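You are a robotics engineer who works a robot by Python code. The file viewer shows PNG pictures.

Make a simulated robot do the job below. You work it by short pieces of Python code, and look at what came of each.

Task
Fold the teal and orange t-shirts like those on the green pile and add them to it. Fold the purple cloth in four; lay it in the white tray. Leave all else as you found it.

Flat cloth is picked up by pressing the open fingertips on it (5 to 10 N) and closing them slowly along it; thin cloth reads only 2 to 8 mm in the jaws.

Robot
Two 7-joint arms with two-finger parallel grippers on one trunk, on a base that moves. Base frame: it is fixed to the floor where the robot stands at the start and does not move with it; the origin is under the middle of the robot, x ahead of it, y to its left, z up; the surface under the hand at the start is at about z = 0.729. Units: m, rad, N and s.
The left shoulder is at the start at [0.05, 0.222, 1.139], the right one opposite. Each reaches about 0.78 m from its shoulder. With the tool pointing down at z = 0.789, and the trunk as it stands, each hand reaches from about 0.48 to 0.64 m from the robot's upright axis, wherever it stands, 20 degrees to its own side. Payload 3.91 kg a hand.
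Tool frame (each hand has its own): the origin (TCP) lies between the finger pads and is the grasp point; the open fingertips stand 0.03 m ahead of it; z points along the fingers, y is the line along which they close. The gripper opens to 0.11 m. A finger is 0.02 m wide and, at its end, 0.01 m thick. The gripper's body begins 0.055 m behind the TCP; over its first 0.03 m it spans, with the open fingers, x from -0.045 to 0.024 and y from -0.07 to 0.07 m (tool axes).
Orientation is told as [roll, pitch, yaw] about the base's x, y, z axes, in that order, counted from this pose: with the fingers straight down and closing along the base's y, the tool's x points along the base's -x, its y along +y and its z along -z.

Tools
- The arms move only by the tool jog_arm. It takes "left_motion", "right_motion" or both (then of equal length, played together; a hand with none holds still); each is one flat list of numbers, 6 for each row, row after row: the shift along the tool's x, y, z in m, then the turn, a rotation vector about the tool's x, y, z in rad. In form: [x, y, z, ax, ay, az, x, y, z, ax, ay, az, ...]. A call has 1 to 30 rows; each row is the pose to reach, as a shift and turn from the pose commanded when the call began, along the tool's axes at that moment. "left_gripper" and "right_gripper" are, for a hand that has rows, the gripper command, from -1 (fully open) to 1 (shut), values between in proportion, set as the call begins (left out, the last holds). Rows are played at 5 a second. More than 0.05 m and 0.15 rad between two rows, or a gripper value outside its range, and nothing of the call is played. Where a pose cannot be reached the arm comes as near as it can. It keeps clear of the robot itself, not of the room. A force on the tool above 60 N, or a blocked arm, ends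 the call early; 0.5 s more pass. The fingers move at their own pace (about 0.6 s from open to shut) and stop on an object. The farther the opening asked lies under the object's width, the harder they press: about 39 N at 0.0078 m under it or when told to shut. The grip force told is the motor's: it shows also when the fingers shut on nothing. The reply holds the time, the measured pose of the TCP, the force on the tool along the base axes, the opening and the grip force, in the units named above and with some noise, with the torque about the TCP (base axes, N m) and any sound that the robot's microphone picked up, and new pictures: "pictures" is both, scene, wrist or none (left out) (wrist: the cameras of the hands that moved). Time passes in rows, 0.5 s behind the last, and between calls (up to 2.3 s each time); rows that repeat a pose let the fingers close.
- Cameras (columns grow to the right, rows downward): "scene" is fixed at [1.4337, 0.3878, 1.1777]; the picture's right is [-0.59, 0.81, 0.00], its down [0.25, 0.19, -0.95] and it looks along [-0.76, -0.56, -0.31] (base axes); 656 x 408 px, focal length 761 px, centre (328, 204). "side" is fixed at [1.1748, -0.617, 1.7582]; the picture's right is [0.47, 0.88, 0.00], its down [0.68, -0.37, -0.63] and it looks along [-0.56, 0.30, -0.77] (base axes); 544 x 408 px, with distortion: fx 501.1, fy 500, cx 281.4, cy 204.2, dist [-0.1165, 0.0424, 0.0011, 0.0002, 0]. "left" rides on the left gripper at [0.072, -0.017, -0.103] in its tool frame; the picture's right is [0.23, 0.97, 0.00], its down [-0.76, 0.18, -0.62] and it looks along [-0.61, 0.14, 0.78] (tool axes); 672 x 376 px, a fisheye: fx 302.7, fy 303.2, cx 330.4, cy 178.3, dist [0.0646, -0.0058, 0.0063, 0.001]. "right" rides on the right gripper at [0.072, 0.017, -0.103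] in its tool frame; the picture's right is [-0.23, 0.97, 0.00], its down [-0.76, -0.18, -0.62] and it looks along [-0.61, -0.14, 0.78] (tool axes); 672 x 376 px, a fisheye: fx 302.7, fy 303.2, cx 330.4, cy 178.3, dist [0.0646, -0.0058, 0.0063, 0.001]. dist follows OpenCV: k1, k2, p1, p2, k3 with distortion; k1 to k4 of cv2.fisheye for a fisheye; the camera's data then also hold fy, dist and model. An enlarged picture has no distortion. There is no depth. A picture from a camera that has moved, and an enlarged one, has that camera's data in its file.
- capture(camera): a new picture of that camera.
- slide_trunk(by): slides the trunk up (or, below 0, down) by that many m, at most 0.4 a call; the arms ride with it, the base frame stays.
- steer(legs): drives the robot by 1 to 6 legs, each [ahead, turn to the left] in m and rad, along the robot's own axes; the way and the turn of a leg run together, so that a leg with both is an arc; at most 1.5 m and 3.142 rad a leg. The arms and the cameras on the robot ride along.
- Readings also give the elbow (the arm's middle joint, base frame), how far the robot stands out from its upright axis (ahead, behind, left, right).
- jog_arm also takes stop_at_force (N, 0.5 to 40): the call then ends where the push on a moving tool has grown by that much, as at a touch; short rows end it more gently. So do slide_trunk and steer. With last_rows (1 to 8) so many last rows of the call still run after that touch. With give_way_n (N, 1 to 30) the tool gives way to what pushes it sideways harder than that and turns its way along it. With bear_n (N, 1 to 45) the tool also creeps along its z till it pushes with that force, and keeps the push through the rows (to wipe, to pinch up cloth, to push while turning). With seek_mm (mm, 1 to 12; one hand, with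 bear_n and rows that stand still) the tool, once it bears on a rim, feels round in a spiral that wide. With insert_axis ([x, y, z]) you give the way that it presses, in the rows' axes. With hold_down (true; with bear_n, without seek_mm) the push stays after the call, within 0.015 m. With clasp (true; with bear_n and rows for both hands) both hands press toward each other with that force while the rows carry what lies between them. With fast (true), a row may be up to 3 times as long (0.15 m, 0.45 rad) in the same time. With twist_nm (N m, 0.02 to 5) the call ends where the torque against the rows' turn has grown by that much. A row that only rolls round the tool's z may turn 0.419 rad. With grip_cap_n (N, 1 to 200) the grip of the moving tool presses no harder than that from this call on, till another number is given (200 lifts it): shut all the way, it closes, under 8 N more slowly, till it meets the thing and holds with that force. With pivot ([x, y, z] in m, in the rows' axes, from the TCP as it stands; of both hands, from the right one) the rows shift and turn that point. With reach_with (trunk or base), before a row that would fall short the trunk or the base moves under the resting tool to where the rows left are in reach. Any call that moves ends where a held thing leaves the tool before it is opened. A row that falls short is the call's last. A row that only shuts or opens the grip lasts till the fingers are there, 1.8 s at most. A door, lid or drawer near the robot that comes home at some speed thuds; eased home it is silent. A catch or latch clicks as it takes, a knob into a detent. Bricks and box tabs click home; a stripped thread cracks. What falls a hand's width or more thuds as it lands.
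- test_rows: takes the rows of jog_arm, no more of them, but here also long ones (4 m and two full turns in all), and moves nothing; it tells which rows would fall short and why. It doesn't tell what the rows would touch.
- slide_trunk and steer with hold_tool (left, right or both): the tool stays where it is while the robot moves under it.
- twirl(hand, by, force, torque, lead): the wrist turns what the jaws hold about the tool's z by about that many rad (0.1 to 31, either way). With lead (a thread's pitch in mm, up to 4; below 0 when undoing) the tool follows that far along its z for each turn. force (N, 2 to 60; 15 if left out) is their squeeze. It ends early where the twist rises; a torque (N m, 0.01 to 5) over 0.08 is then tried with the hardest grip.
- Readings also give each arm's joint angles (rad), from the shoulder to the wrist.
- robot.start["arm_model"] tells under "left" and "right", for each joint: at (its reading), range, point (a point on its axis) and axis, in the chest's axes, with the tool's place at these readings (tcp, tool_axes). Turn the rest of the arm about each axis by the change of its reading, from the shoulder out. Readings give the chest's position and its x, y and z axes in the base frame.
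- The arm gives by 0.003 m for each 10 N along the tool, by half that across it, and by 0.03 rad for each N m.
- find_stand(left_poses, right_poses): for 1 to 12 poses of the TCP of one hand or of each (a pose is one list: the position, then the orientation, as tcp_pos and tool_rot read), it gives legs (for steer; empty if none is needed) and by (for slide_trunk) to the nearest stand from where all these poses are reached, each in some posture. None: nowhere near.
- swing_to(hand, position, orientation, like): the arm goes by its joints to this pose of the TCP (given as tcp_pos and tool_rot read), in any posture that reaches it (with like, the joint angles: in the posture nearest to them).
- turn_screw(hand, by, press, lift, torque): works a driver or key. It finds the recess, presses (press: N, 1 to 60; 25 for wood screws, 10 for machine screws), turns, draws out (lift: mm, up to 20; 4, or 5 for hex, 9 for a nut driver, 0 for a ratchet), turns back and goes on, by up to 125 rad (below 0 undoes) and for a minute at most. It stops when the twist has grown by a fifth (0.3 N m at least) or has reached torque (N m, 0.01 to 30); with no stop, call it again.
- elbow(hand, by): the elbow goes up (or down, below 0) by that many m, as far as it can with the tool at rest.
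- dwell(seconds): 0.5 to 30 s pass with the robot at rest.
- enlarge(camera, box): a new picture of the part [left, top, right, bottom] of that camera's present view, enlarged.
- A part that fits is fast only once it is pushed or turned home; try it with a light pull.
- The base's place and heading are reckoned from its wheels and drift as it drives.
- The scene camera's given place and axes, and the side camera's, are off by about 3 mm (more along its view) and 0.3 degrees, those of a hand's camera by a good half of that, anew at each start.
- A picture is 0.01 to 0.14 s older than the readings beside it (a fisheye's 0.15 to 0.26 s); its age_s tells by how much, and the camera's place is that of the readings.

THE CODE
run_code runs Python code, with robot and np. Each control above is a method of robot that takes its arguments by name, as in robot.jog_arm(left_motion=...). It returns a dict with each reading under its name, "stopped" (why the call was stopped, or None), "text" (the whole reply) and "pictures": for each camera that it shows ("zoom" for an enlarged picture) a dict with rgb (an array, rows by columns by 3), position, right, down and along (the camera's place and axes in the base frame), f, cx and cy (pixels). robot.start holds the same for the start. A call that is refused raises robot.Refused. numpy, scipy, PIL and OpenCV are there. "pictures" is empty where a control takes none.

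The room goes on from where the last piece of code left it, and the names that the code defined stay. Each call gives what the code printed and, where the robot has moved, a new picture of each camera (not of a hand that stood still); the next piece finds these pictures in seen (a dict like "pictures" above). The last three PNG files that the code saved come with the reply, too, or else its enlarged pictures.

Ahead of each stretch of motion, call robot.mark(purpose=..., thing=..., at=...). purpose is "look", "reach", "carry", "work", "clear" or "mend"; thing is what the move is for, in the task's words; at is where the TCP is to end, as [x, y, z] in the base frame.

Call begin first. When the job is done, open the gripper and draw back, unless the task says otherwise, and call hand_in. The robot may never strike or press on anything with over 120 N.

Request:
begin()

```text
The code runs in /workdir/runs/start0.
t: 0.0
left_tcp_pos: [0.3971, -0.0724, 0.9696]
left_tool_rot: [0.0, 0.0, 0.0]
left_ft_force: [0.0, 0.0, 0.0]
left_ft_torque: [0.0, 0.0, 0.0]
left_width: 0.11
left_grasp_force: 0.0
left_joint angles: [1.491, 0.023, -1.414, 1.501, 1.48, -1.719, 1.466]
left_elbow: [0.347, 0.209, 1.118]
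right_tcp_pos: [0.3185, -0.3387, 0.9051]
right_tool_rot: [0.002, 0.0, 0.002]
right_ft_force: [0.0, 0.0, 0.0]
right_ft_torque: [0.0, 0.0, 0.0]
right_width: 0.11
right_grasp_force: 0.2
right_joint angles: [-0.449, 2.238, -0.045, 2.222, 1.805, -0.784, 0.693]
right_elbow: [0.147, -0.457, 1.296]
trunk travel left (down, up): [-0.381, 0.101]
robot x, y, heading: [-0.0, -0.0014, -0.003]
stands out: [0.44, 0.29, 0.29, 0.53]
chest position: [-0.0, -0.0, 1.1391]
chest axes: [[1.0, 0.0, 0.0], [0.0, 1.0, 0.0], [0.0, 0.0, 1.0]]
at 0 s; pictures: scene, right, left, side
```

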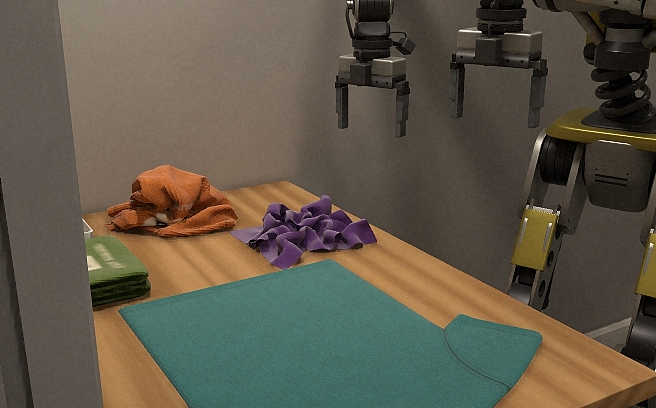

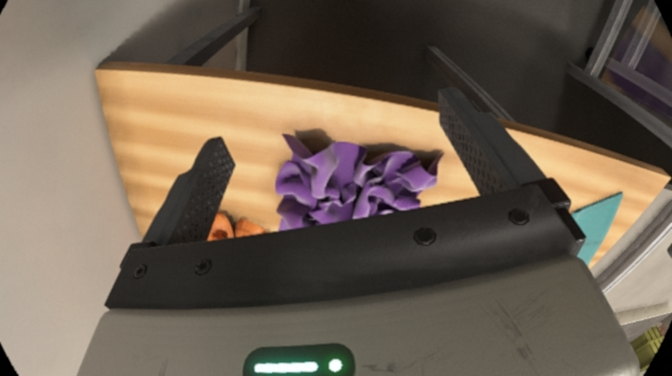

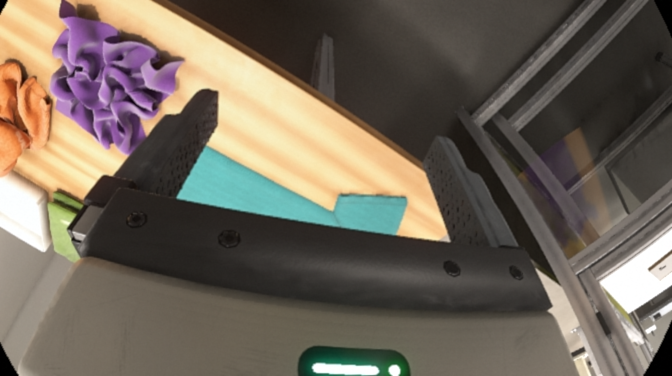

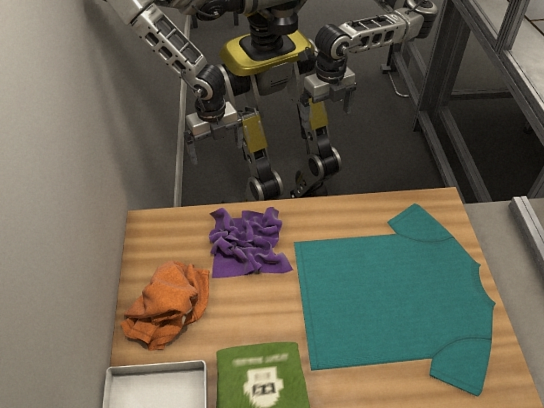

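```python
import cv2, json
from PIL import Image
print(robot.start.keys())
for k,v in robot.start['pictures'].items():
    print(k,{a:(b if a!='rgb' else b.shape) for a,b in v.items()})
print(robot.start['arm_model'])
r=robot.enlarge(camera='side',box=[90,180,544,408])
print(r['text'])
r=robot.enlarge(camera='side',box=[190,320,330,408])
r=robot.enlarge(camera='scene',box=[60,200,200,330])
```

```text
dict_keys(['stopped', 'text', 't', 'left_tcp_pos', 'left_tool_rot', 'left_ft_force', 'left_ft_torque', 'left_width', 'left_grasp_force', 'left_joint angles', 'left_elbow', 'right_tcp_pos', 'right_tool_rot', 'right_ft_force', 'right_ft_torque', 'right_width', 'right_grasp_force', 'right_joint angles', 'right_elbow', 'trunk travel left (down, up)', 'robot x, y, heading', 'stands out', 'chest position', 'chest axes', 'pictures', 'arm_model'])
scene {'position': array([1.4337, 0.3878, 1.1777]), 'right': array([-0.5933,  0.805 ,  0.    ]), 'down': array([ 0.2521,  0.1858, -0.9497]), 'along': array([-0.7645, -0.5634, -0.3132]), 'f': 761.3, 'cx': 328.0, 'cy': 204.0, 'age_s': 0.088, 'rgb': (408, 656, 3)}
right {'position': array([ 0.2465, -0.3216,  1.0094]), 'right': array([0.2248, 0.9744, 0.0017]), 'down': array([ 0.7615, -0.1767,  0.6236]), 'along': array([ 0.608 , -0.1389, -0.7817]), 'f': 302.7, 'cx': 330.4, 'cy': 178.3, 'fy': 303.2, 'dist': array([ 0.0646, -0.0058,  0.0063,  0.001 ]), 'model': 'fisheye', 'age_s': 0.156, 'rgb': (376, 672, 3)}
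left {'position': array([ 0.3242, -0.0885,  1.0745]), 'right': array([-0.2286,  0.9735, -0.0013]), 'down': array([0.7611, 0.1795, 0.6233]), 'along': array([ 0.6071,  0.1415, -0.782 ]), 'f': 302.7, 'cx': 330.4, 'cy': 178.3, 'fy': 303.2, 'dist': array([ 0.0646, -0.0058,  0.0063,  0.001 ]), 'model': 'fisheye', 'age_s': 0.242, 'rgb': (376, 672, 3)}
side {'position': array([ 1.1748, -0.617 ,  1.7582]), 'right': array([0.4745, 0.8803, 0.    ]), 'down': array([ 0.682 , -0.3676, -0.6322]), 'along': array([-0.5565,  0.3   , -0.7748]), 'f': 501.1, 'cx': 281.4, 'cy': 204.2, 'fy': 500.0, 'dist': array([-0.1165,  0.0424,  0.0011,  0.0002,  0.    ]), 'model': 'radial', 'age_s': 0.067, 'rgb': (408, 544, 3)}
{'left': {'at': [1.49103, 0.02217, -1.41284, 1.50063, 1.47952, -1.71985, 1.46573], 'range': [[-1.15192, 2.96706], [-0.40143, 2.56563], [-2.56563, 2.56563], [0.03491, 2.51327], [-2.86234, 2.86234], [-2.00713, 2.00713], [-3.00197, 3.00197]], 'point': [[0.05, 0.1578, 0.0], [0.05, 0.2222, 0.0], [0.139, 0.2242, -0.0071], [0.3473, 0.2091, -0.0206], [0.3767, 0.1203, -0.0087], [0.3971, -0.0723, 0.0205], [0.3971, -0.0723, -0.0345]], 'axis': [[0.0, -1.0, 0.0], [0.0797, 0.0, 0.9968], [-0.9966, -0.0222, 0.0797], [-0.0752, -0.1572, -0.9847], [-0.1042, 0.9833, -0.149], [-0.9944, -0.1054, 0.0003], [0.0002, 0.0005, 1.0]], 'slides': [False, False, False, False, False, False, False], 'tcp': [0.3971, -0.0724, -0.1695], 'tool_axes': [[-1.0, -0.0005, 0.0002], [-0.0005, 1.0, -0.0005], [-0.0002, -0.0005, -1.0]]}, 'right': {'at': [-0.44785, 2.23734, -0.0459, 2.22093, 1.80415, -0.78348, 0.69307], 'range': [[-1.15192, 2.96706], [-0.40143, 2.56563], [-2.56563, 2.56563], [0.03491, 2.51327], [-2.86234, 2.86234], [-2.00713, 2.00713], [-3.00197, 3.00197]], 'point': [[0.05, -0.1578, 0.0], [0.05, -0.2222, 0.0], [0.0739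, -0.2924, 0.0498], [0.1474, -0.4567, 0.1565], [0.2123, -0.4278, 0.0946], [0.3185, -0.3391, -0.044], [0.3185, -0.339, -0.099]], 'axis': [[0.0, -1.0, 0.0], [-0.9014, 0.0, 0.4331], [0.2678, -0.786, 0.5573], [0.3814, 0.6176, 0.6878], [0.5422, 0.4532, -0.7076], [0.6402, -0.7682, -0.0014], [0.0, 0.0018, -1.0]], 'slides': [False, False, False, False, False, False, False], 'tcp': [0.3185, -0.3387, -0.234], 'tool_axes': [[-1.0, -0.0017, 0.0], [-0.0017, 1.0, 0.0018], [0.0, 0.0018, -1.0]]}}
1.15 times; it has an f, cx and cy of its own
at 0 s; pictures: 002_zoom.png, 003_zoom.png, 004_zoom.png
```

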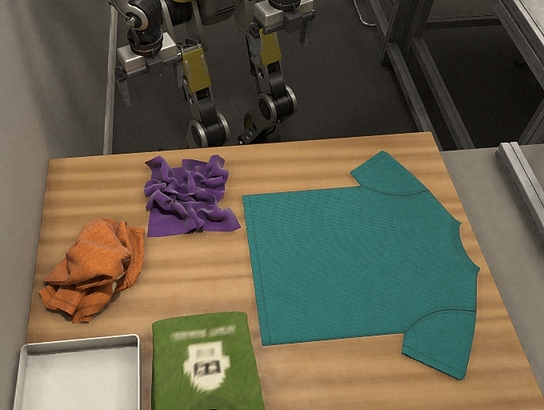

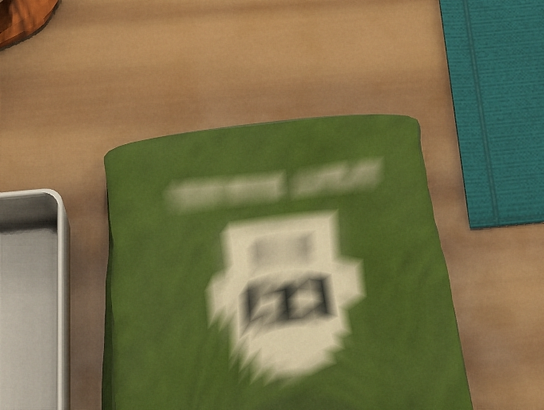

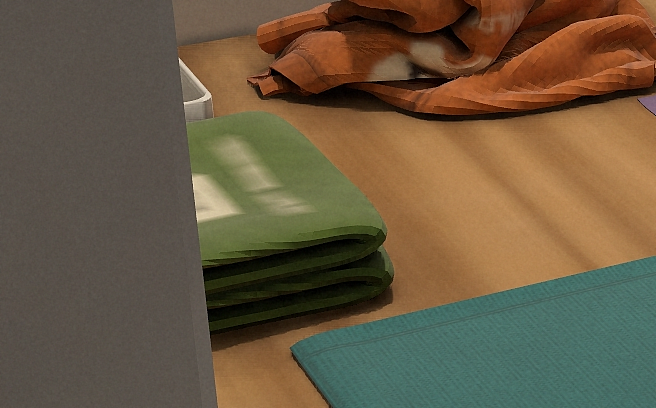

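```python
from scipy.spatial.transform import Rotation as Rot
ZT=0.729
def proj(c,P):
    P=np.asarray(P,float); sh=P.shape[:-1]; P=P.reshape(-1,3)-c['position']
    X=P@c['right'];Y=P@c['down'];Z=P@c['along']
    fy=c.get('fy',c['f']); m=c.get('model')
    if m=='fisheye':
        r=np.hypot(X,Y)+1e-12; th=np.arctan2(r,Z); k=c['dist']
        td=th*(1+k[0]*th**2+k[1]*th**4+k[2]*th**6+k[3]*th**8)
        x=td*X/r;y=td*Y/r
        x=np.where(th>1.45,99,x)
    else:
        x=X/Z;y=Y/Z
        if m=='radial':
            k1,k2,p1,p2,k3=c['dist']; r2=x*x+y*y; s=1+k1*r2+k2*r2**2+k3*r2**3
            x,y=x*s+2*p1*x*y+p2*(r2+2*x*x),y*s+p1*(r2+2*y*y)+2*p2*x*y
        x=np.where(Z<=0,99,x)
    return np.stack([c['cx']+c['f']*x,c['cy']+fy*y],-1).reshape(*sh,2)
def ray(c,u,v):
    fy=c.get('fy',c['f']); m=c.get('model')
    K=np.array([[c['f'],0,c['cx']],[0,fy,c['cy']],[0,0,1.]])
    p=np.array([[[u,v]]],float)
    if m=='fisheye': x,y=cv2.fisheye.undistortPoints(p,K,np.array(c['dist']))[0,0]
    elif m=='radial': x,y=cv2.undistortPoints(p,K,np.array(c['dist']))[0,0]
    else: x,y=(u-c['cx'])/c['f'],(v-c['cy'])/fy
    d=x*c['right']+y*c['down']+c['along']; return d/np.linalg.norm(d)
def bp(c,u,v,z=ZT):
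    d=ray(c,u,v); return c['position']+d*(z-c['position'][2])/d[2]
def tri(c1,p1,c2,p2):
    d1=ray(c1,*p1);d2=ray(c2,*p2)
    t=np.linalg.lstsq(np.stack([d1,-d2],1),c2['position']-c1['position'],rcond=None)[0]
    a=c1['position']+t[0]*d1;b=c2['position']+t[1]*d2
    return (a+b)/2,np.linalg.norm(a-b)
def ortho(c,x0=0.15,x1=1.15,y0=-0.85,y1=0.65,z=ZT,s=800,grid=0.1,name=None):
    # as seen by the robot: x up, y left
    xs=x1-np.arange(int((x1-x0)*s))/s; ys=y1-np.arange(int((y1-y0)*s))/s
    X,Y=np.meshgrid(xs,ys,indexing='ij')
    uv=proj(c,np.stack([X,Y,np.full_like(X,z)],-1)).astype(np.float32)
    im=cv2.remap(np.ascontiguousarray(c['rgb']),uv[...,0],uv[...,1],cv2.INTER_CUBIC)
    if grid:
        ov=im.copy()
        for x in np.arange(np.ceil(x0/grid-1e-6)*grid,x1,grid):
            r=int(round((x1-x)*s)); cv2.line(ov,(0,r),(im.shape[1],r),(255,255,255),1)
        for y in np.arange(np.ceil(y0/grid-1e-6)*grid,y1,grid):
            r=int(round((y1-y)*s)); cv2.line(ov,(r,0),(r,im.shape[0]),(255,255,255),1)
        im=cv2.addWeighted(ov,0.3,im,0.7,0)
        for x in np.arange(np.ceil(x0/grid-1e-6)*grid,x1,grid):
            r=int(round((x1-x)*s)); cv2.putText(im,'%.2f'%x,(2,r-2),0,0.4,(255,255,0),1)
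        for y in np.arange(np.ceil(y0/grid-1e-6)*grid,y1,grid):
            r=int(round((y1-y)*s)); cv2.putText(im,'%.2f'%y,(r+2,12),0,0.4,(255,255,0),1)
    if name: Image.fromarray(im).save(name)
    return im
S0=robot.start['pictures']
ortho(S0['side'],name='o_side.png')
ortho(S0['scene'],name='o_scene.png')
ortho(S0['left'],name='o_left.png')
```

```text
at 0 s; pictures: o_side.png, o_scene.png, o_left.png
```

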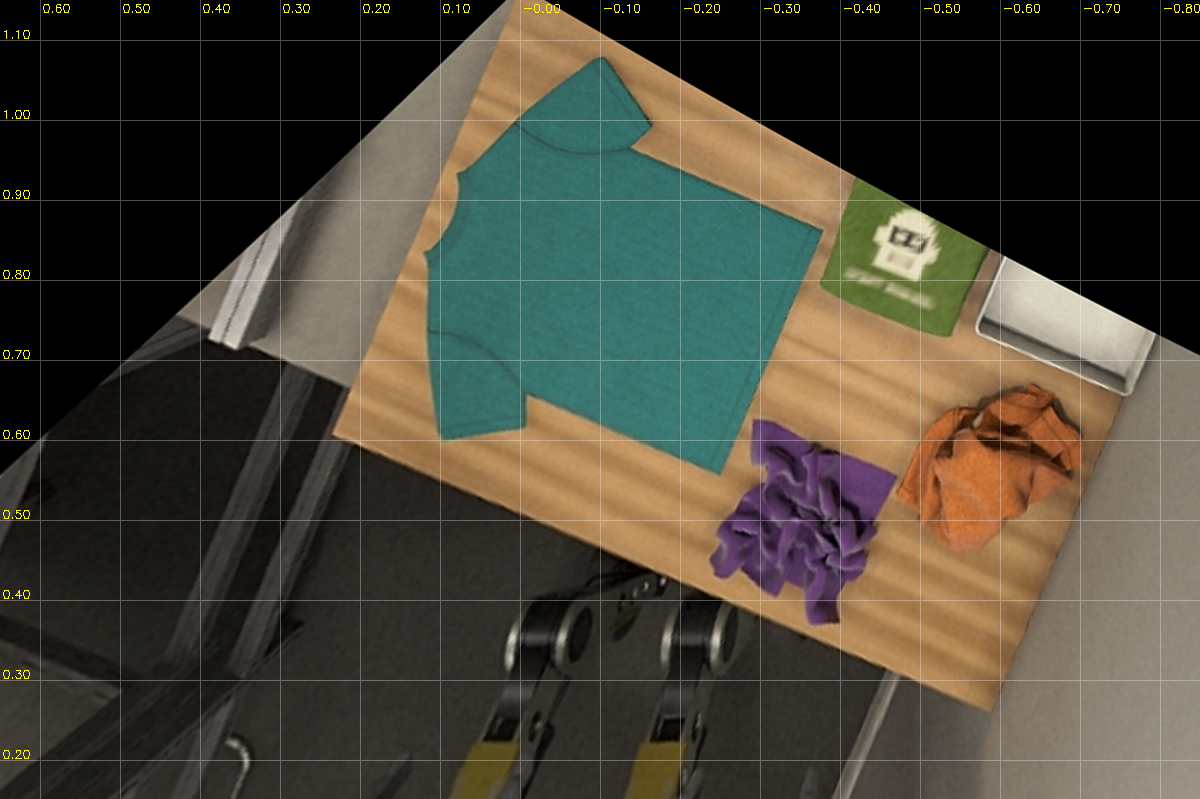

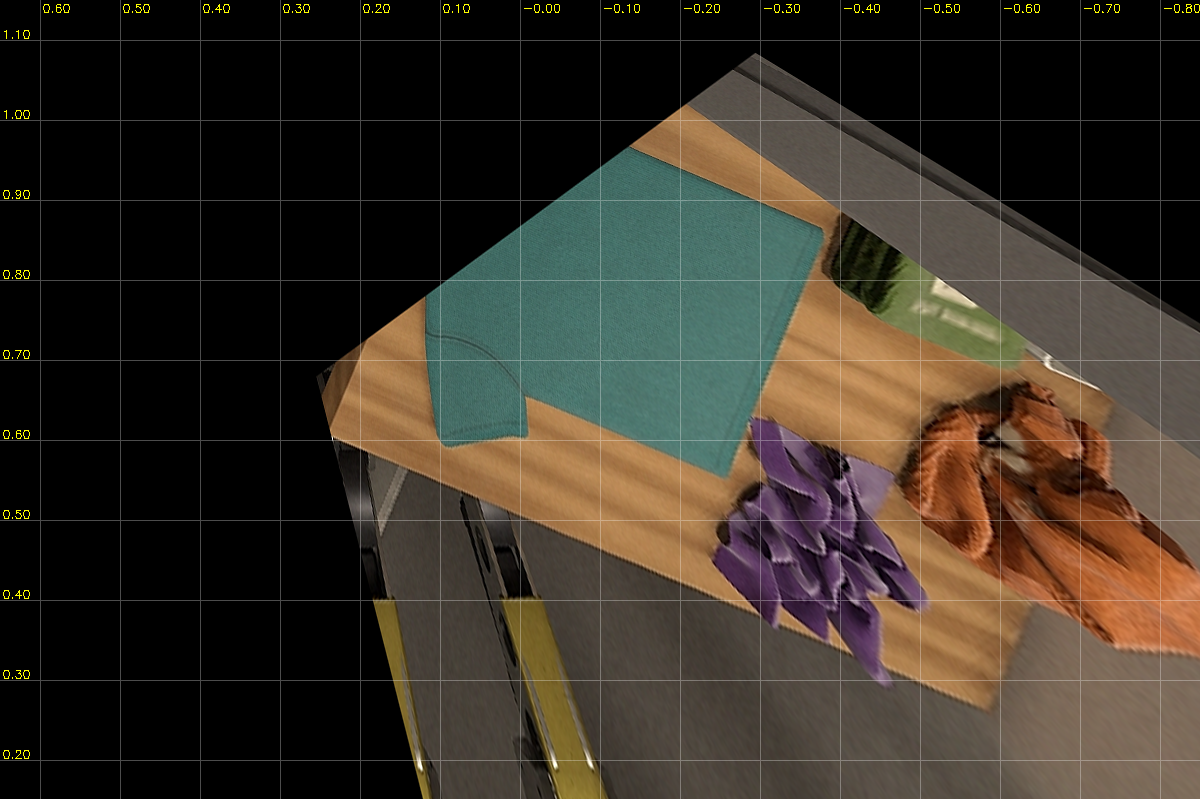

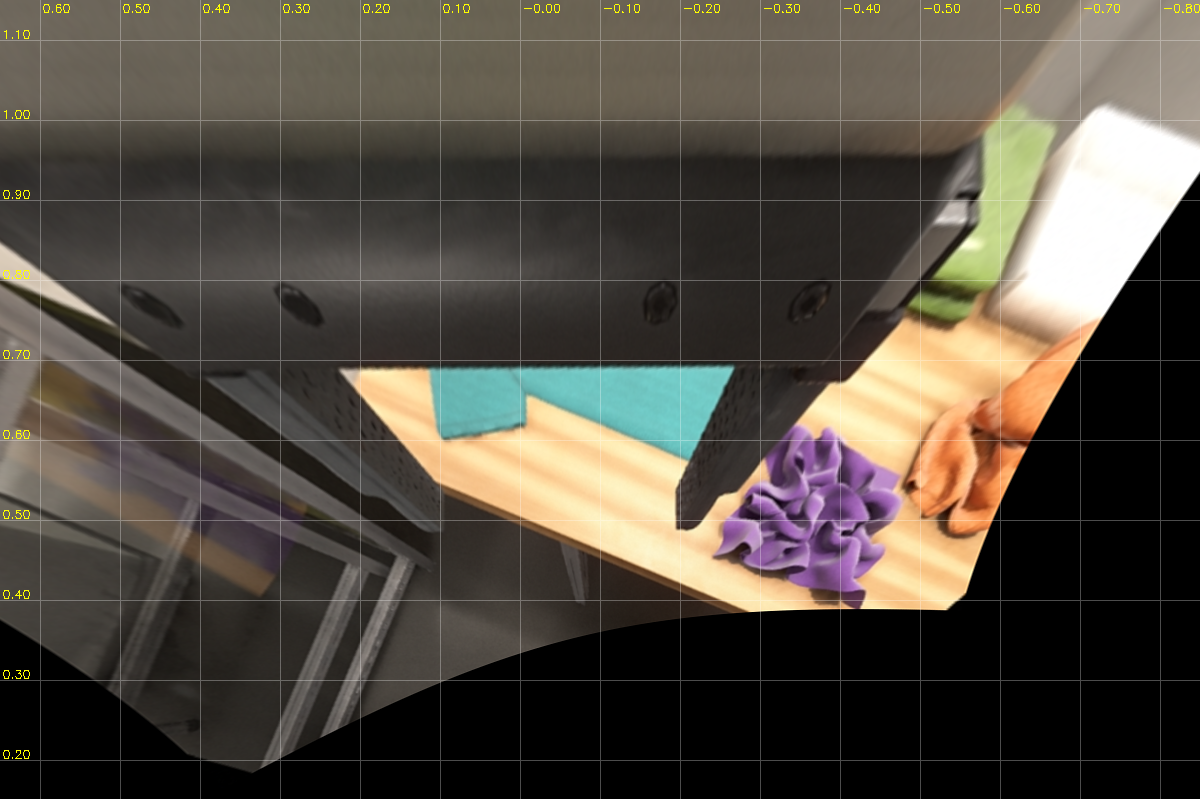

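```python
TH=np.radians(-22.7)
EU=np.array([np.cos(TH),np.sin(TH),0]);EV=np.array([-np.sin(TH),np.cos(TH),0]);EZ=np.array([0,0,1.])
RT=np.stack([EU,EV,EZ],1)
def W(u,v,z=ZT): return u*EU+v*EV+z*EZ
def T(p): return np.asarray(p)@RT
def tcam(c):
    d=dict(c)
    for k in ['position','right','down','along']: d[k]=T(c[k])
    return d
def top(c,name=None,u0=0.4,u1=1.2,v0=-0.55,v1=0.55,z=ZT,s=1000,grid=0.1):
    return ortho(tcam(c),u0,u1,v0,v1,z,s,grid,name)
r=robot.enlarge(camera='side',box=[170,0,450,210]); Image.fromarray(r['pictures']['zoom']['rgb']).resize((1088,816),Image.LANCZOS).save('a.png')
r=robot.enlarge(camera='side',box=[430,240,530,330]); Image.fromarray(r['pictures']['zoom']['rgb']).save('b.png')
top(S0['side'],'t_side.png')
```

```text
at 0 s; pictures: a.png, b.png, t_side.png
```

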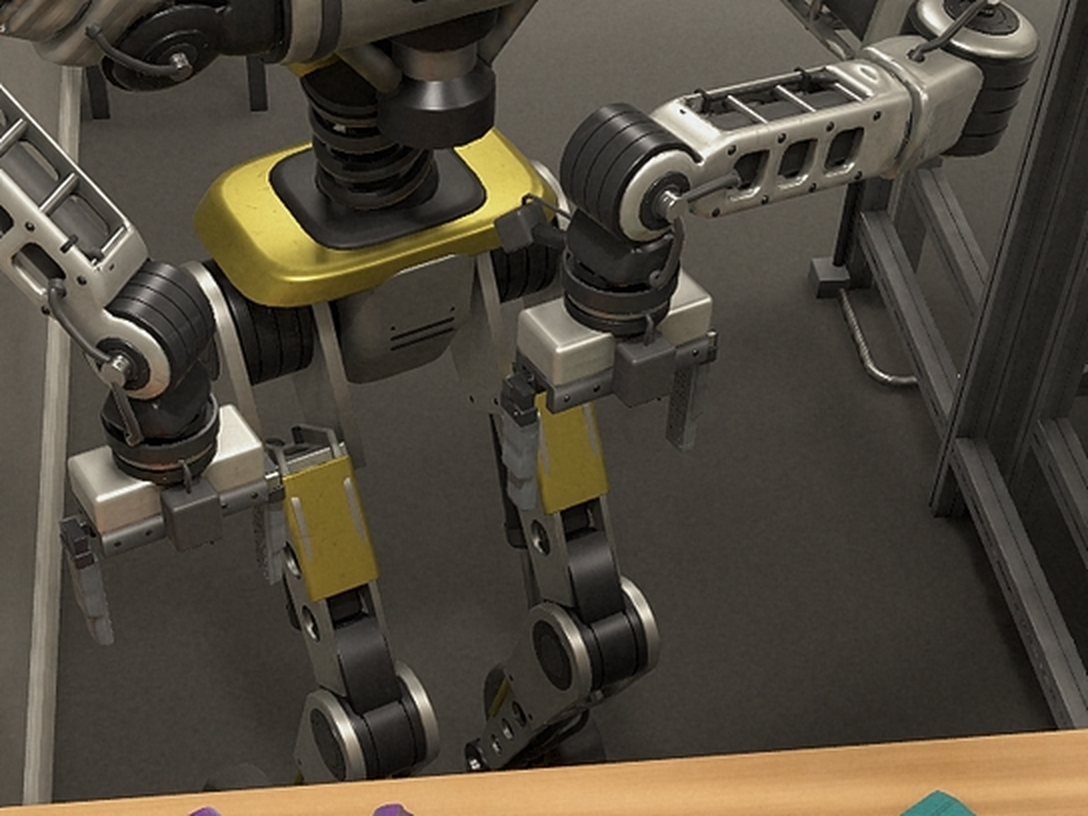

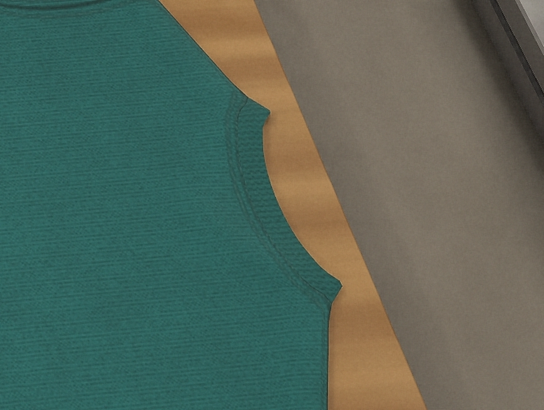

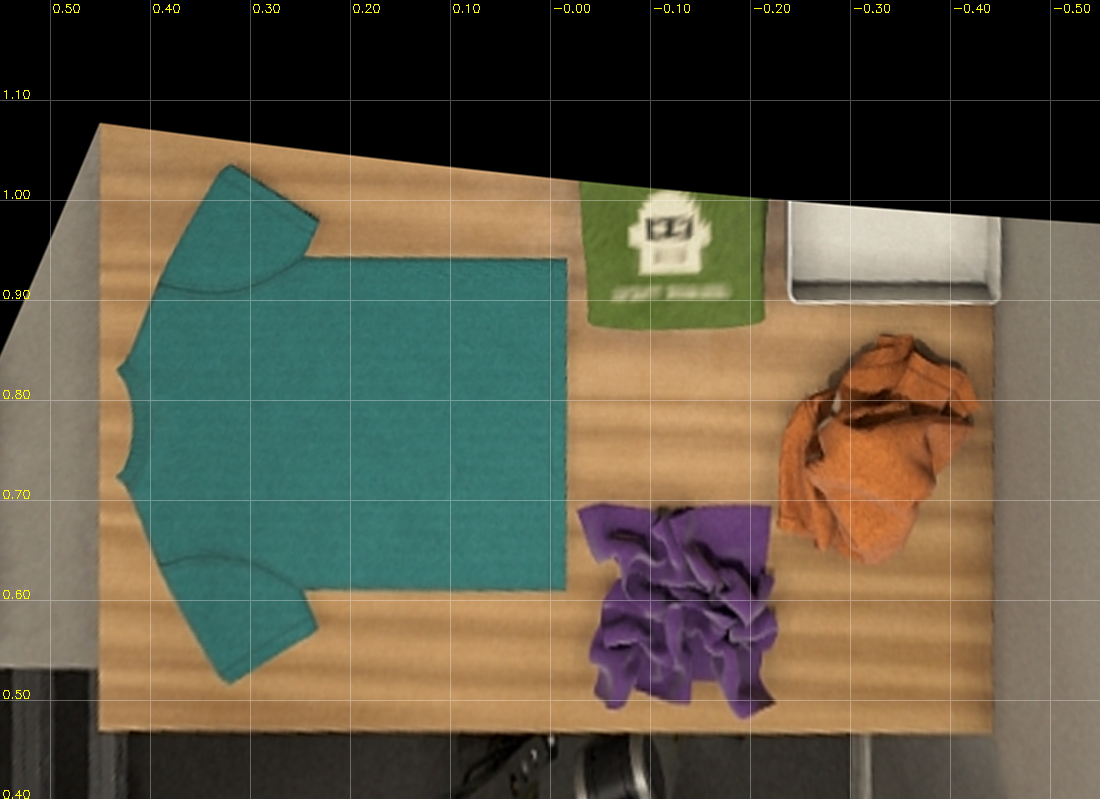

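```python
z1=robot.enlarge(camera='scene',box=[80,225,170,315])['pictures']['zoom']
Image.fromarray(z1['rgb']).resize((z1['rgb'].shape[1]*2,z1['rgb'].shape[0]*2),Image.LANCZOS).save('a.png')
z2=robot.enlarge(camera='left',box=[0,150,130,290])['pictures']['zoom']
Image.fromarray(z2['rgb']).resize((z2['rgb'].shape[1]*2,z2['rgb'].shape[0]*2),Image.LANCZOS).save('b.png')
ims=[top(S0[k],None,0.8,1.25,-0.5,0.05,z=0.78,s=1000) for k in ['side','scene','left']]
Image.fromarray(np.vstack([np.hstack(ims[:2]),np.hstack([ims[2],top(S0['left'],None,0.8,1.25,-0.5,0.05,z=0.76,s=1000)])])).save('c.png')
```

```text
at 0 s; pictures: a.png, b.png, c.png
```

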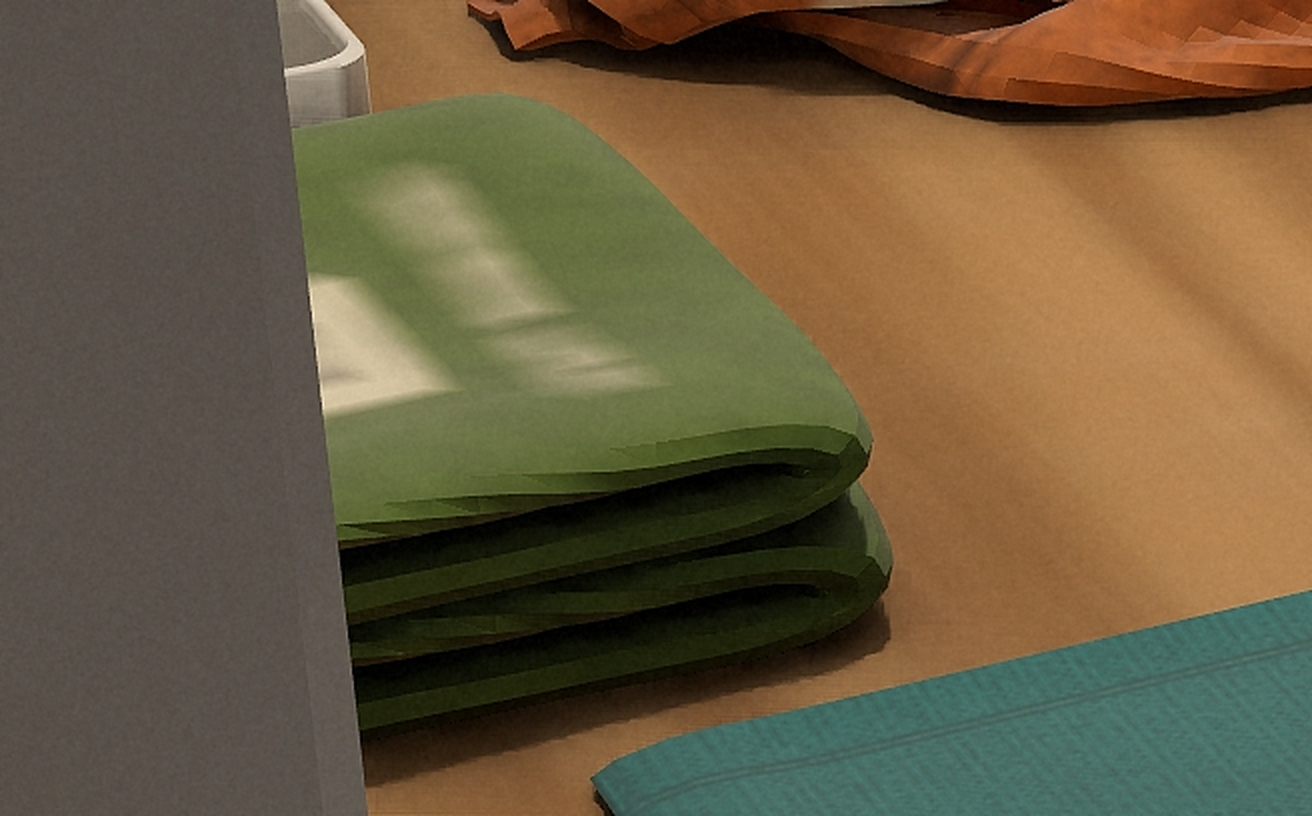

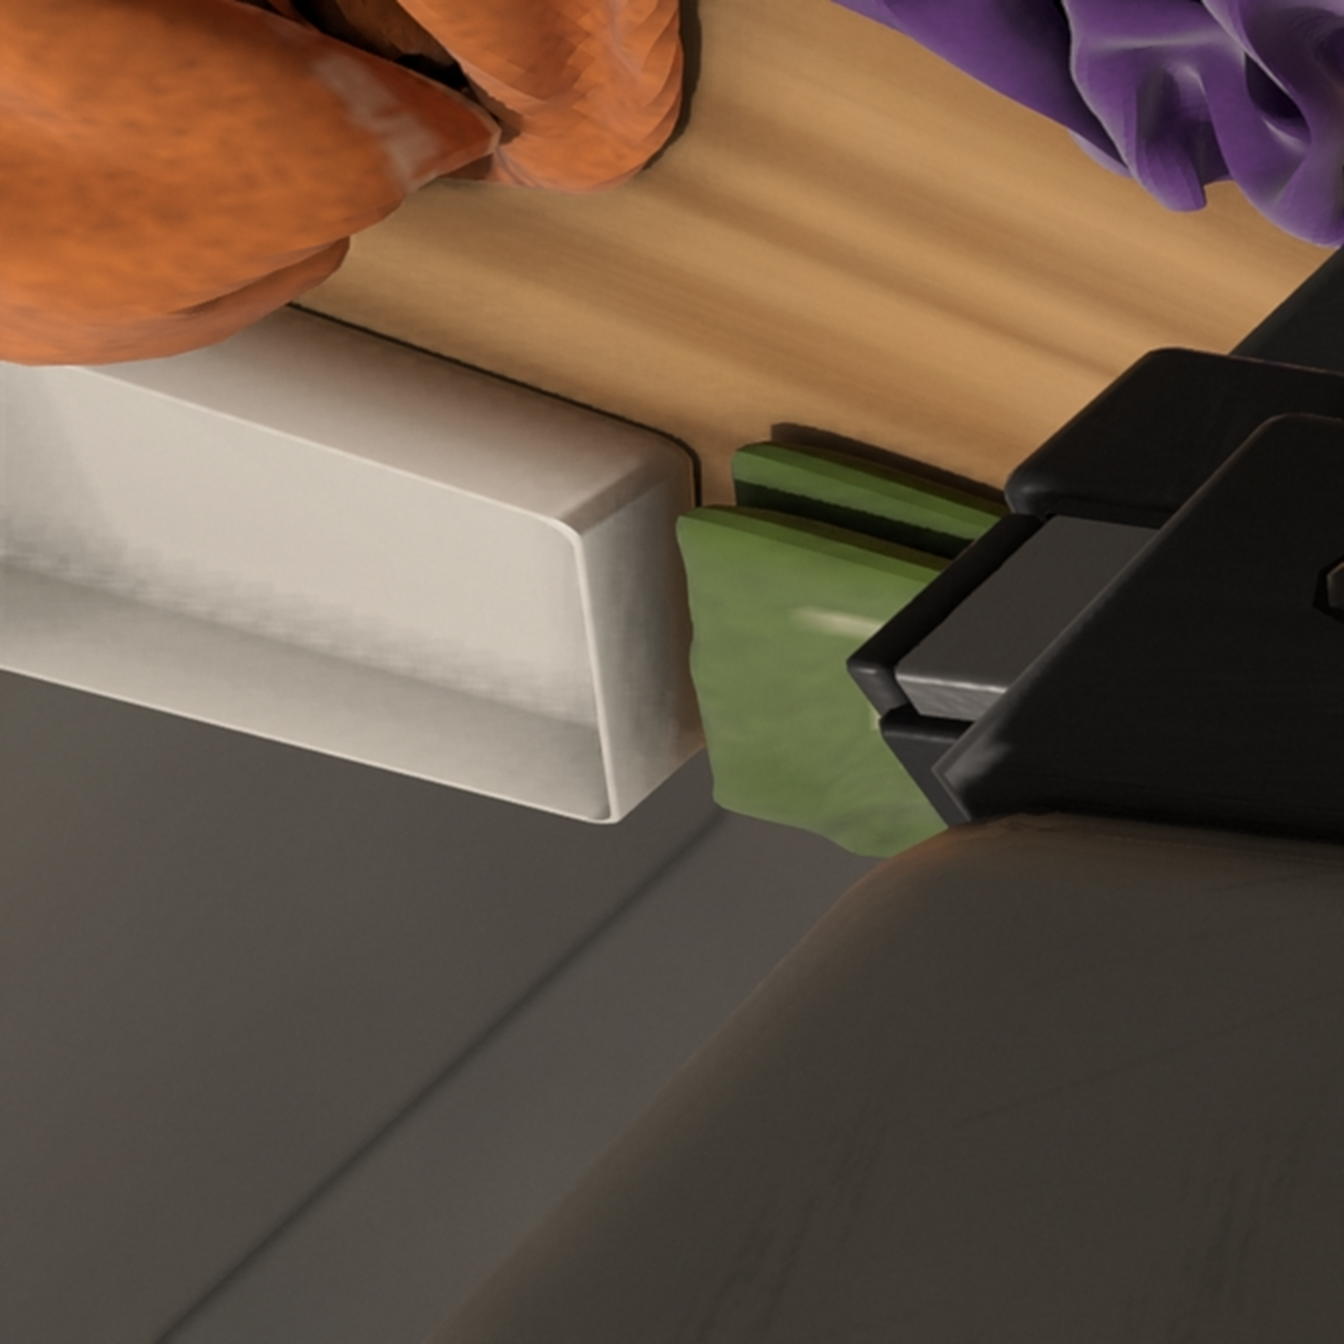

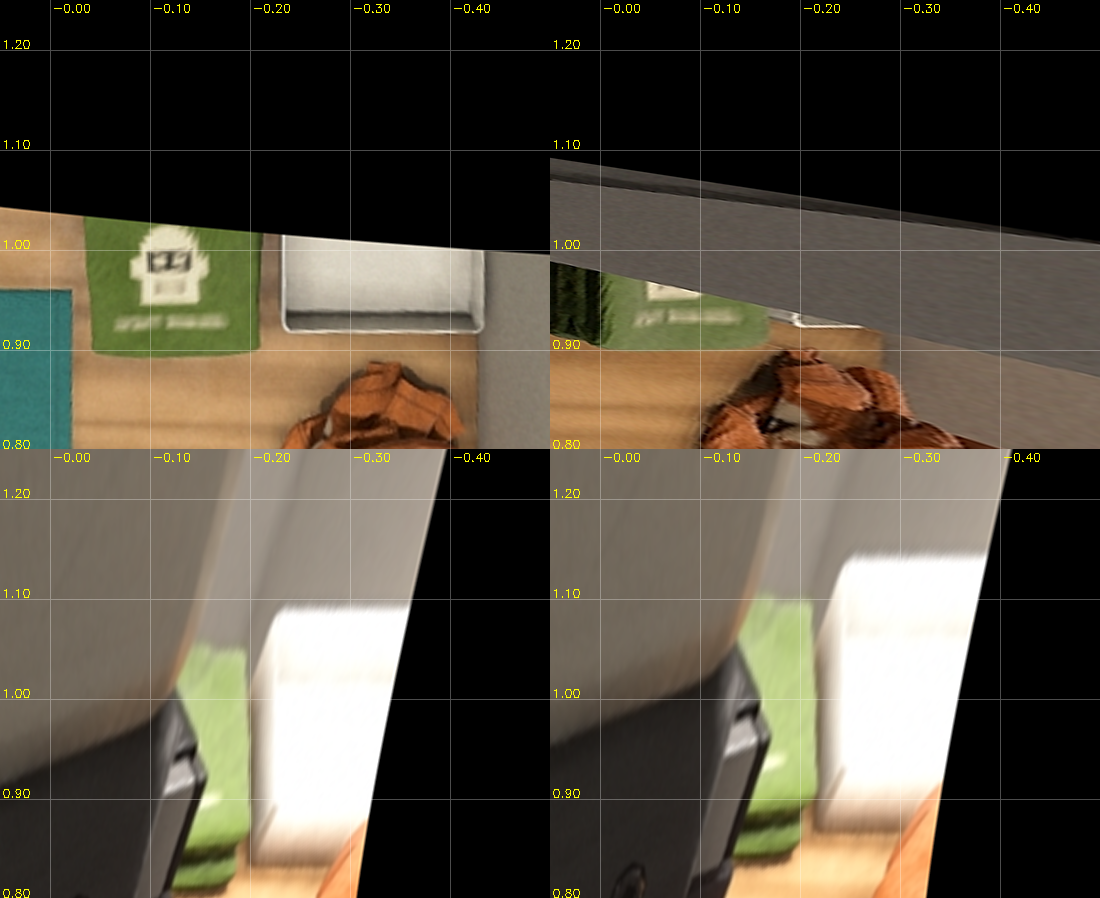

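```python
R0=np.diag([-1.,1,-1])
def rpy2R(r): return Rot.from_euler('xyz',r).as_matrix()@R0
def R2rpy(R): return Rot.from_matrix(R@R0.T).as_euler('xyz')
for u in [0.7,0.8,0.9,0.95,1.0,1.05,1.1,1.15]:
    try:
        r=robot.find_stand(right_poses=[list(W(u,-0.12,0.79))+[0,0,TH]])
        print(u,r['text'])
    except Exception as e: print(u,e)
z1=robot.enlarge(camera='scene',box=[470,60,656,380])['pictures']['zoom']
Image.fromarray(z1['rgb']).resize((z1['rgb'].shape[1]*2,z1['rgb'].shape[0]*2),Image.LANCZOS).save('a.png')
z2=robot.enlarge(camera='side',box=[200,20,370,210])['pictures']['zoom']
Image.fromarray(z2['rgb']).resize((z2['rgb'].shape[1]*2,z2['rgb'].shape[0]*2),Image.LANCZOS).save('b.png')
```

```text
0.7 legs: [[0.15, 0.0]]
by: 0.0
0.8 legs: [[0.225, 0.0]]
by: -0.1
0.9 legs: [[0.0, -0.588], [0.2704, 0.0], [0.0, 0.85]]
by: -0.1
0.95 legs: [[0.0, -0.588], [0.2704, 0.0], [0.0, 1.635]]
by: -0.1
1.0 legs: [[0.0, -0.588], [0.2704, 0.0], [0.0, 1.635]]
by: -0.1
1.05 legs: [[0.0, -0.464], [1.3416, 0.0], [0.0, 0.202]]
by: -0.1
1.1 legs: [[0.0, -0.464], [1.3416, 0.0], [0.0, 0.202]]
by: -0.1
1.15 legs: [[0.0, -0.464], [1.3416, 0.0], [0.0, 0.202]]
by: -0.1
at 0 s; pictures: scene, side, a.png, b.png
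```

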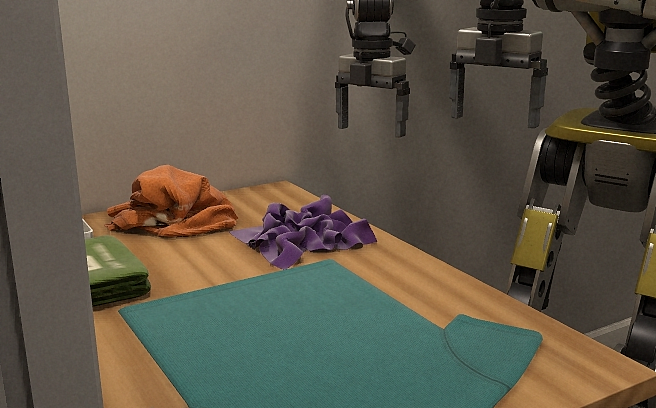

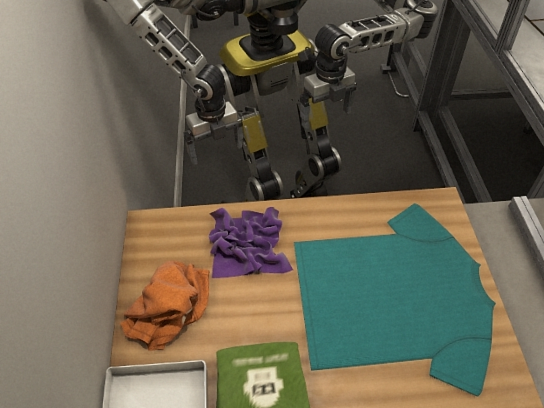

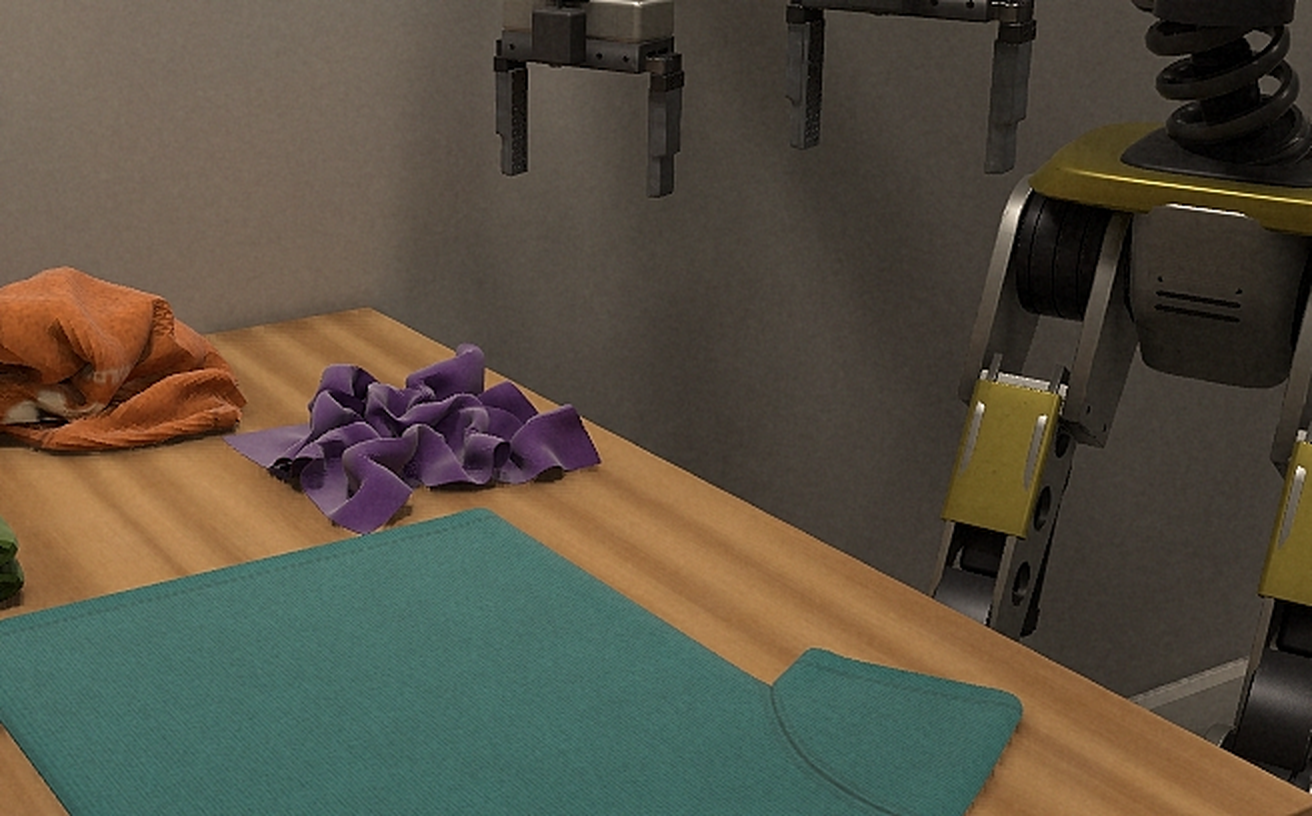

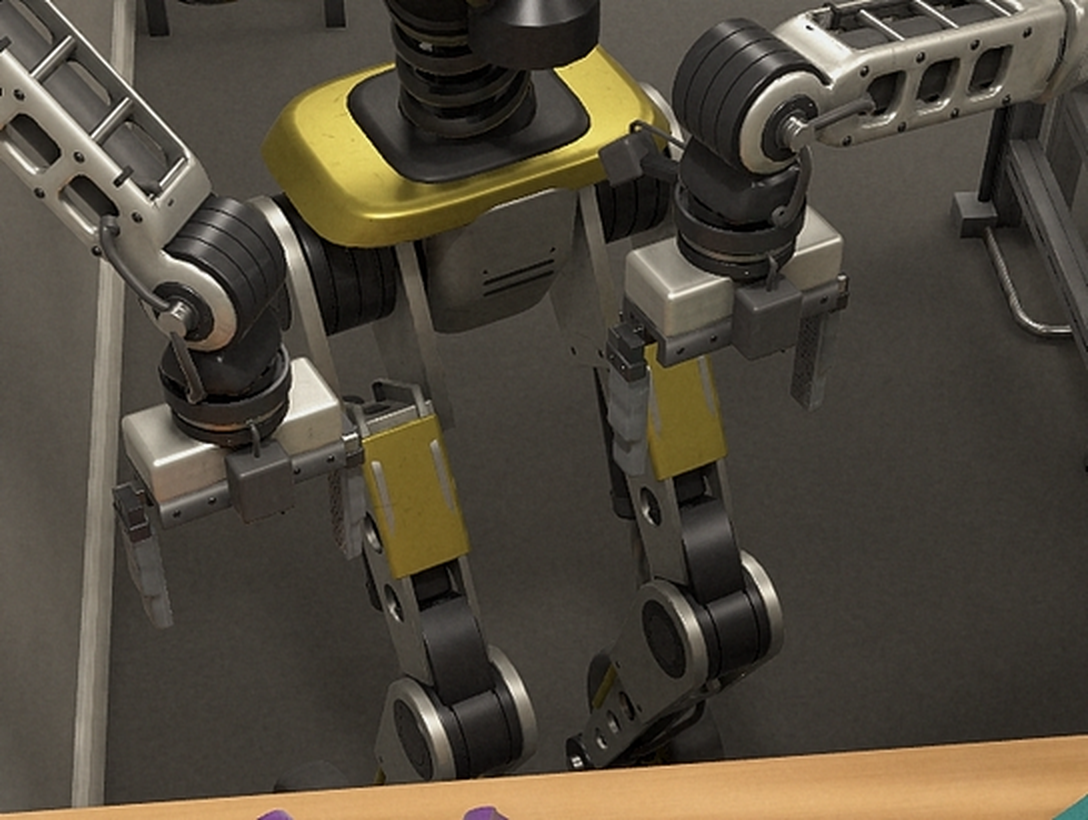

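```python
for a,b in [((978,380),(362,438)),((1060,393),(438,416)),((943,518),(397,578)),((1022,535),(470,553)),((1158,292),(484,281)),((1240,302),(553,260)),((1175,207),(482,213))]:
    print(tri(z1,(a[0]/2,a[1]/2),z2,(b[0]/2,b[1]/2)))
# knee: ray from side cam hitting the plane y=-0.14 (outer disc of right knee)
d=ray(z2,412/2,733/2); c=z2['position']
for y in [-0.13,-0.15,-0.17]: print(c+d*(y-c[1])/d[1])
AM=robot.start['arm_model']
def fk(h,q,full=False):
    m=AM[h]; R=np.eye(3); t=np.zeros(3); pts=[];axs=[]
    for i in range(7):
        a=np.array(m['axis'][i]);p=np.array(m['point'][i])
        pts.append(R@p+t);axs.append(R@a)
        Ri=Rot.from_rotvec(a/np.linalg.norm(a)*(q[i]-m['at'][i])).as_matrix()
        t=R@(p-Ri@p)+t; R=R@Ri
    P=R@np.array(m['tcp'])+t; Rt=R@np.array(m['tool_axes']).T
    return (P,Rt,np.array(pts),np.array(axs)) if full else (P,Rt)
for h in AM:
    print(h,fk(h,np.zeros(7),True))
print(robot.test_rows(right_motion=[-0.4,0,0.1,0,0,0])['text'])
```

```text
(array([ 0.0434602 , -0.14947156,  0.69250518]), np.float64(0.0012281869052438044))
(array([ 0.04545428, -0.08533347,  0.69322816]), np.float64(0.007208033321685272))
(array([ 0.09431623, -0.14991147,  0.59156605]), np.float64(0.00511107115663026))
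(array([ 0.09639294, -0.08657906,  0.5929976 ]), np.float64(0.007989136873389457))
(array([ 0.01532769, -0.02879025,  0.7768204 ]), np.float64(0.0045605774258472755))
(array([0.0172011 , 0.02971906, 0.77840498]), np.float64(0.007941366867312642))
(array([ 0.01266204, -0.02661172,  0.83873584]), np.float64(0.011641170520020604))
[ 0.05635405 -0.13        0.35399764]
[ 0.10228612 -0.15        0.41166509]
[ 0.14821819 -0.17        0.46933254]
left (array([ 0.04999852,  0.22222654, -0.77565382]), array([[-1.00000014e+00, -2.02432472e-07, -1.00216614e-04],
       [-3.19963705e-07,  1.00000023e+00,  1.75471401e-04],
       [ 9.99665594e-05,  1.75371441e-04, -1.00000012e+00]]), array([[ 0.05      ,  0.1578    ,  0.        ],
       [ 0.05      ,  0.2222    ,  0.        ],
       [ 0.05001425,  0.22222027, -0.08930515],
       [ 0.06998597,  0.2222322 , -0.29763249],
       [ 0.05001497,  0.22221004, -0.38978762],
       [ 0.05001676,  0.22221188, -0.5856538 ],
       [ 0.04998506,  0.22223537, -0.64065379]]), array([[ 0.00000000e+00, -1.00000000e+00,  0.00000000e+00],
       [ 9.99981165e-01,  0.00000000e+00, -1.97978460e-05],
       [ 3.57390784e-05, -3.11976295e-05,  1.00002824e+00],
       [-6.17210538e-05, -1.00000048e+00, -7.76232463e-05],
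       [ 6.84179160e-05, -5.90050158e-05,  9.99968760e-01],
       [ 3.32978442e-05, -9.99970296e-01, -1.27049510e-04],
       [ 1.00216614e-04, -1.75471401e-04,  1.00000012e+00]]))
right (array([ 0.04998136, -0.22218548, -0.77553533]), array([[-1.00000144e+00, -3.48631697e-05, -1.07883934e-04],
       [-3.48577860e-05,  1.00000306e+00, -4.80187636e-05],
       [ 1.10945584e-04, -4.80150720e-05, -1.00000161e+00]]), array([[ 0.05      , -0.1578    ,  0.        ],
       [ 0.05      , -0.2222    ,  0.        ],
       [ 0.0499701 , -0.22221236, -0.08932687],
       [ 0.07002224, -0.22215836, -0.29760442],
       [ 0.05003534, -0.22218416, -0.38968782],
       [ 0.05000112, -0.22223413, -0.58553492],
       [ 0.04999583, -0.222236  , -0.64053501]]), array([[ 0.00000000e+00, -1.00000000e+00,  0.00000000e+00],
       [-1.00004878e+00,  0.00000000e+00,  5.58109354e-05],
       [-2.75222753e-05, -1.75711683e-06, -1.00004806e+00],
       [ 2.24919373e-05, -9.99982279e-01, -1.45028363e-05],
       [-6.44617287e-06,  1.03833745e-05, -1.00003442e+00],
       [ 2.79325856e-05, -9.99994619e-01,  3.07754421e-05],
       [-1.07883934e-04, -4.80187636e-05, -1.00000161e+00]]))
right hand would fall short: row 1 (row 1: joint 1, 2 at its end (1 is at the shoulder); short by 0.21 m and 0.0 rad; no clear posture reaches the last pose from here; it does with the base 0.2 m ahead and 0.0 to the left; with reach_with the robot looks for a place from which the rows are in reach)
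at 0 s; pictures: scene, side
```

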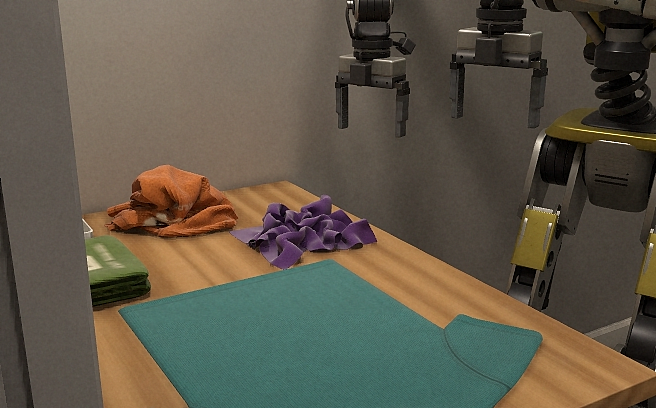

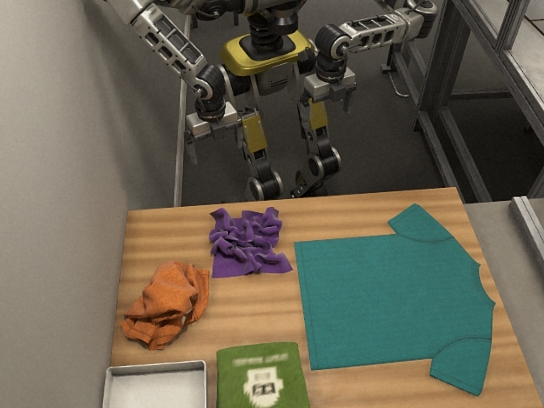

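```python
def endpose(legs,st=(0,-0.0014,-0.003)):
    x,y,h=st
    for d,a in legs:
        if abs(a)<1e-9: x+=d*np.cos(h);y+=d*np.sin(h)
        else:
            r=d/a; x+=r*(np.sin(h+a)-np.sin(h)); y-=r*(np.cos(h+a)-np.cos(h)); h+=a
    p=T([x,y,0]); return round(p[0],3),round(p[1],3),round(np.degrees(h-TH),1)
for vc in [0.0,0.1,0.17]:
  for u in [0.86,0.9,0.92,0.94,0.97,1.0]:
    try:
        r=robot.find_stand(right_poses=[list(W(u,vc-0.2,0.79))+[0,0,TH]],left_poses=[list(W(u,vc+0.2,0.79))+[0,0,TH]])
        print(vc,u,endpose(r['legs']) if r.get('legs') is not None else r['text'],r.get('by'))
    except Exception as e: print(u,e)
z=robot.enlarge(camera='right',box=[90,0,520,150])['pictures']['zoom']
z=robot.enlarge(camera='left',box=[250,0,672,330])['pictures']['zoom']
```

```text
0.0 0.86 legs: None
by: None None
0.0 0.9 (np.float64(1.339), np.float64(-0.096), np.float64(7.5)) -0.1
0.0 0.92 (np.float64(1.339), np.float64(-0.096), np.float64(7.5)) -0.1
0.0 0.94 (np.float64(1.339), np.float64(-0.096), np.float64(7.5)) -0.1
0.0 0.97 (np.float64(1.339), np.float64(-0.096), np.float64(7.5)) -0.1
0.0 1.0 (np.float64(1.339), np.float64(-0.096), np.float64(7.5)) -0.1
0.1 0.86 legs: None
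by: None None
0.1 0.9 (np.float64(1.339), np.float64(-0.096), np.float64(-7.4)) -0.1
0.1 0.92 (np.float64(1.339), np.float64(-0.096), np.float64(7.5)) -0.1
0.1 0.94 (np.float64(1.339), np.float64(-0.096), np.float64(7.5)) -0.1
0.1 0.97 (np.float64(1.339), np.float64(-0.096), np.float64(-7.4)) -0.1
0.1 1.0 (np.float64(1.339), np.float64(-0.096), np.float64(7.5)) -0.1
0.17 0.86 legs: None
by: None None
0.17 0.9 legs: None
by: None None
0.17 0.92 (np.float64(1.339), np.float64(-0.096), np.float64(-7.4)) -0.1
0.17 0.94 (np.float64(1.339), np.float64(-0.096), np.float64(7.5)) -0.1
0.17 0.97 (np.float64(1.339), np.float64(-0.096), np.float64(7.5)) -0.1
0.17 1.0 (np.float64(1.339), np.float64(-0.096), np.float64(-7.4)) -0.1
at 0 s; pictures: scene, side, 040_zoom.png, 041_zoom.png
```

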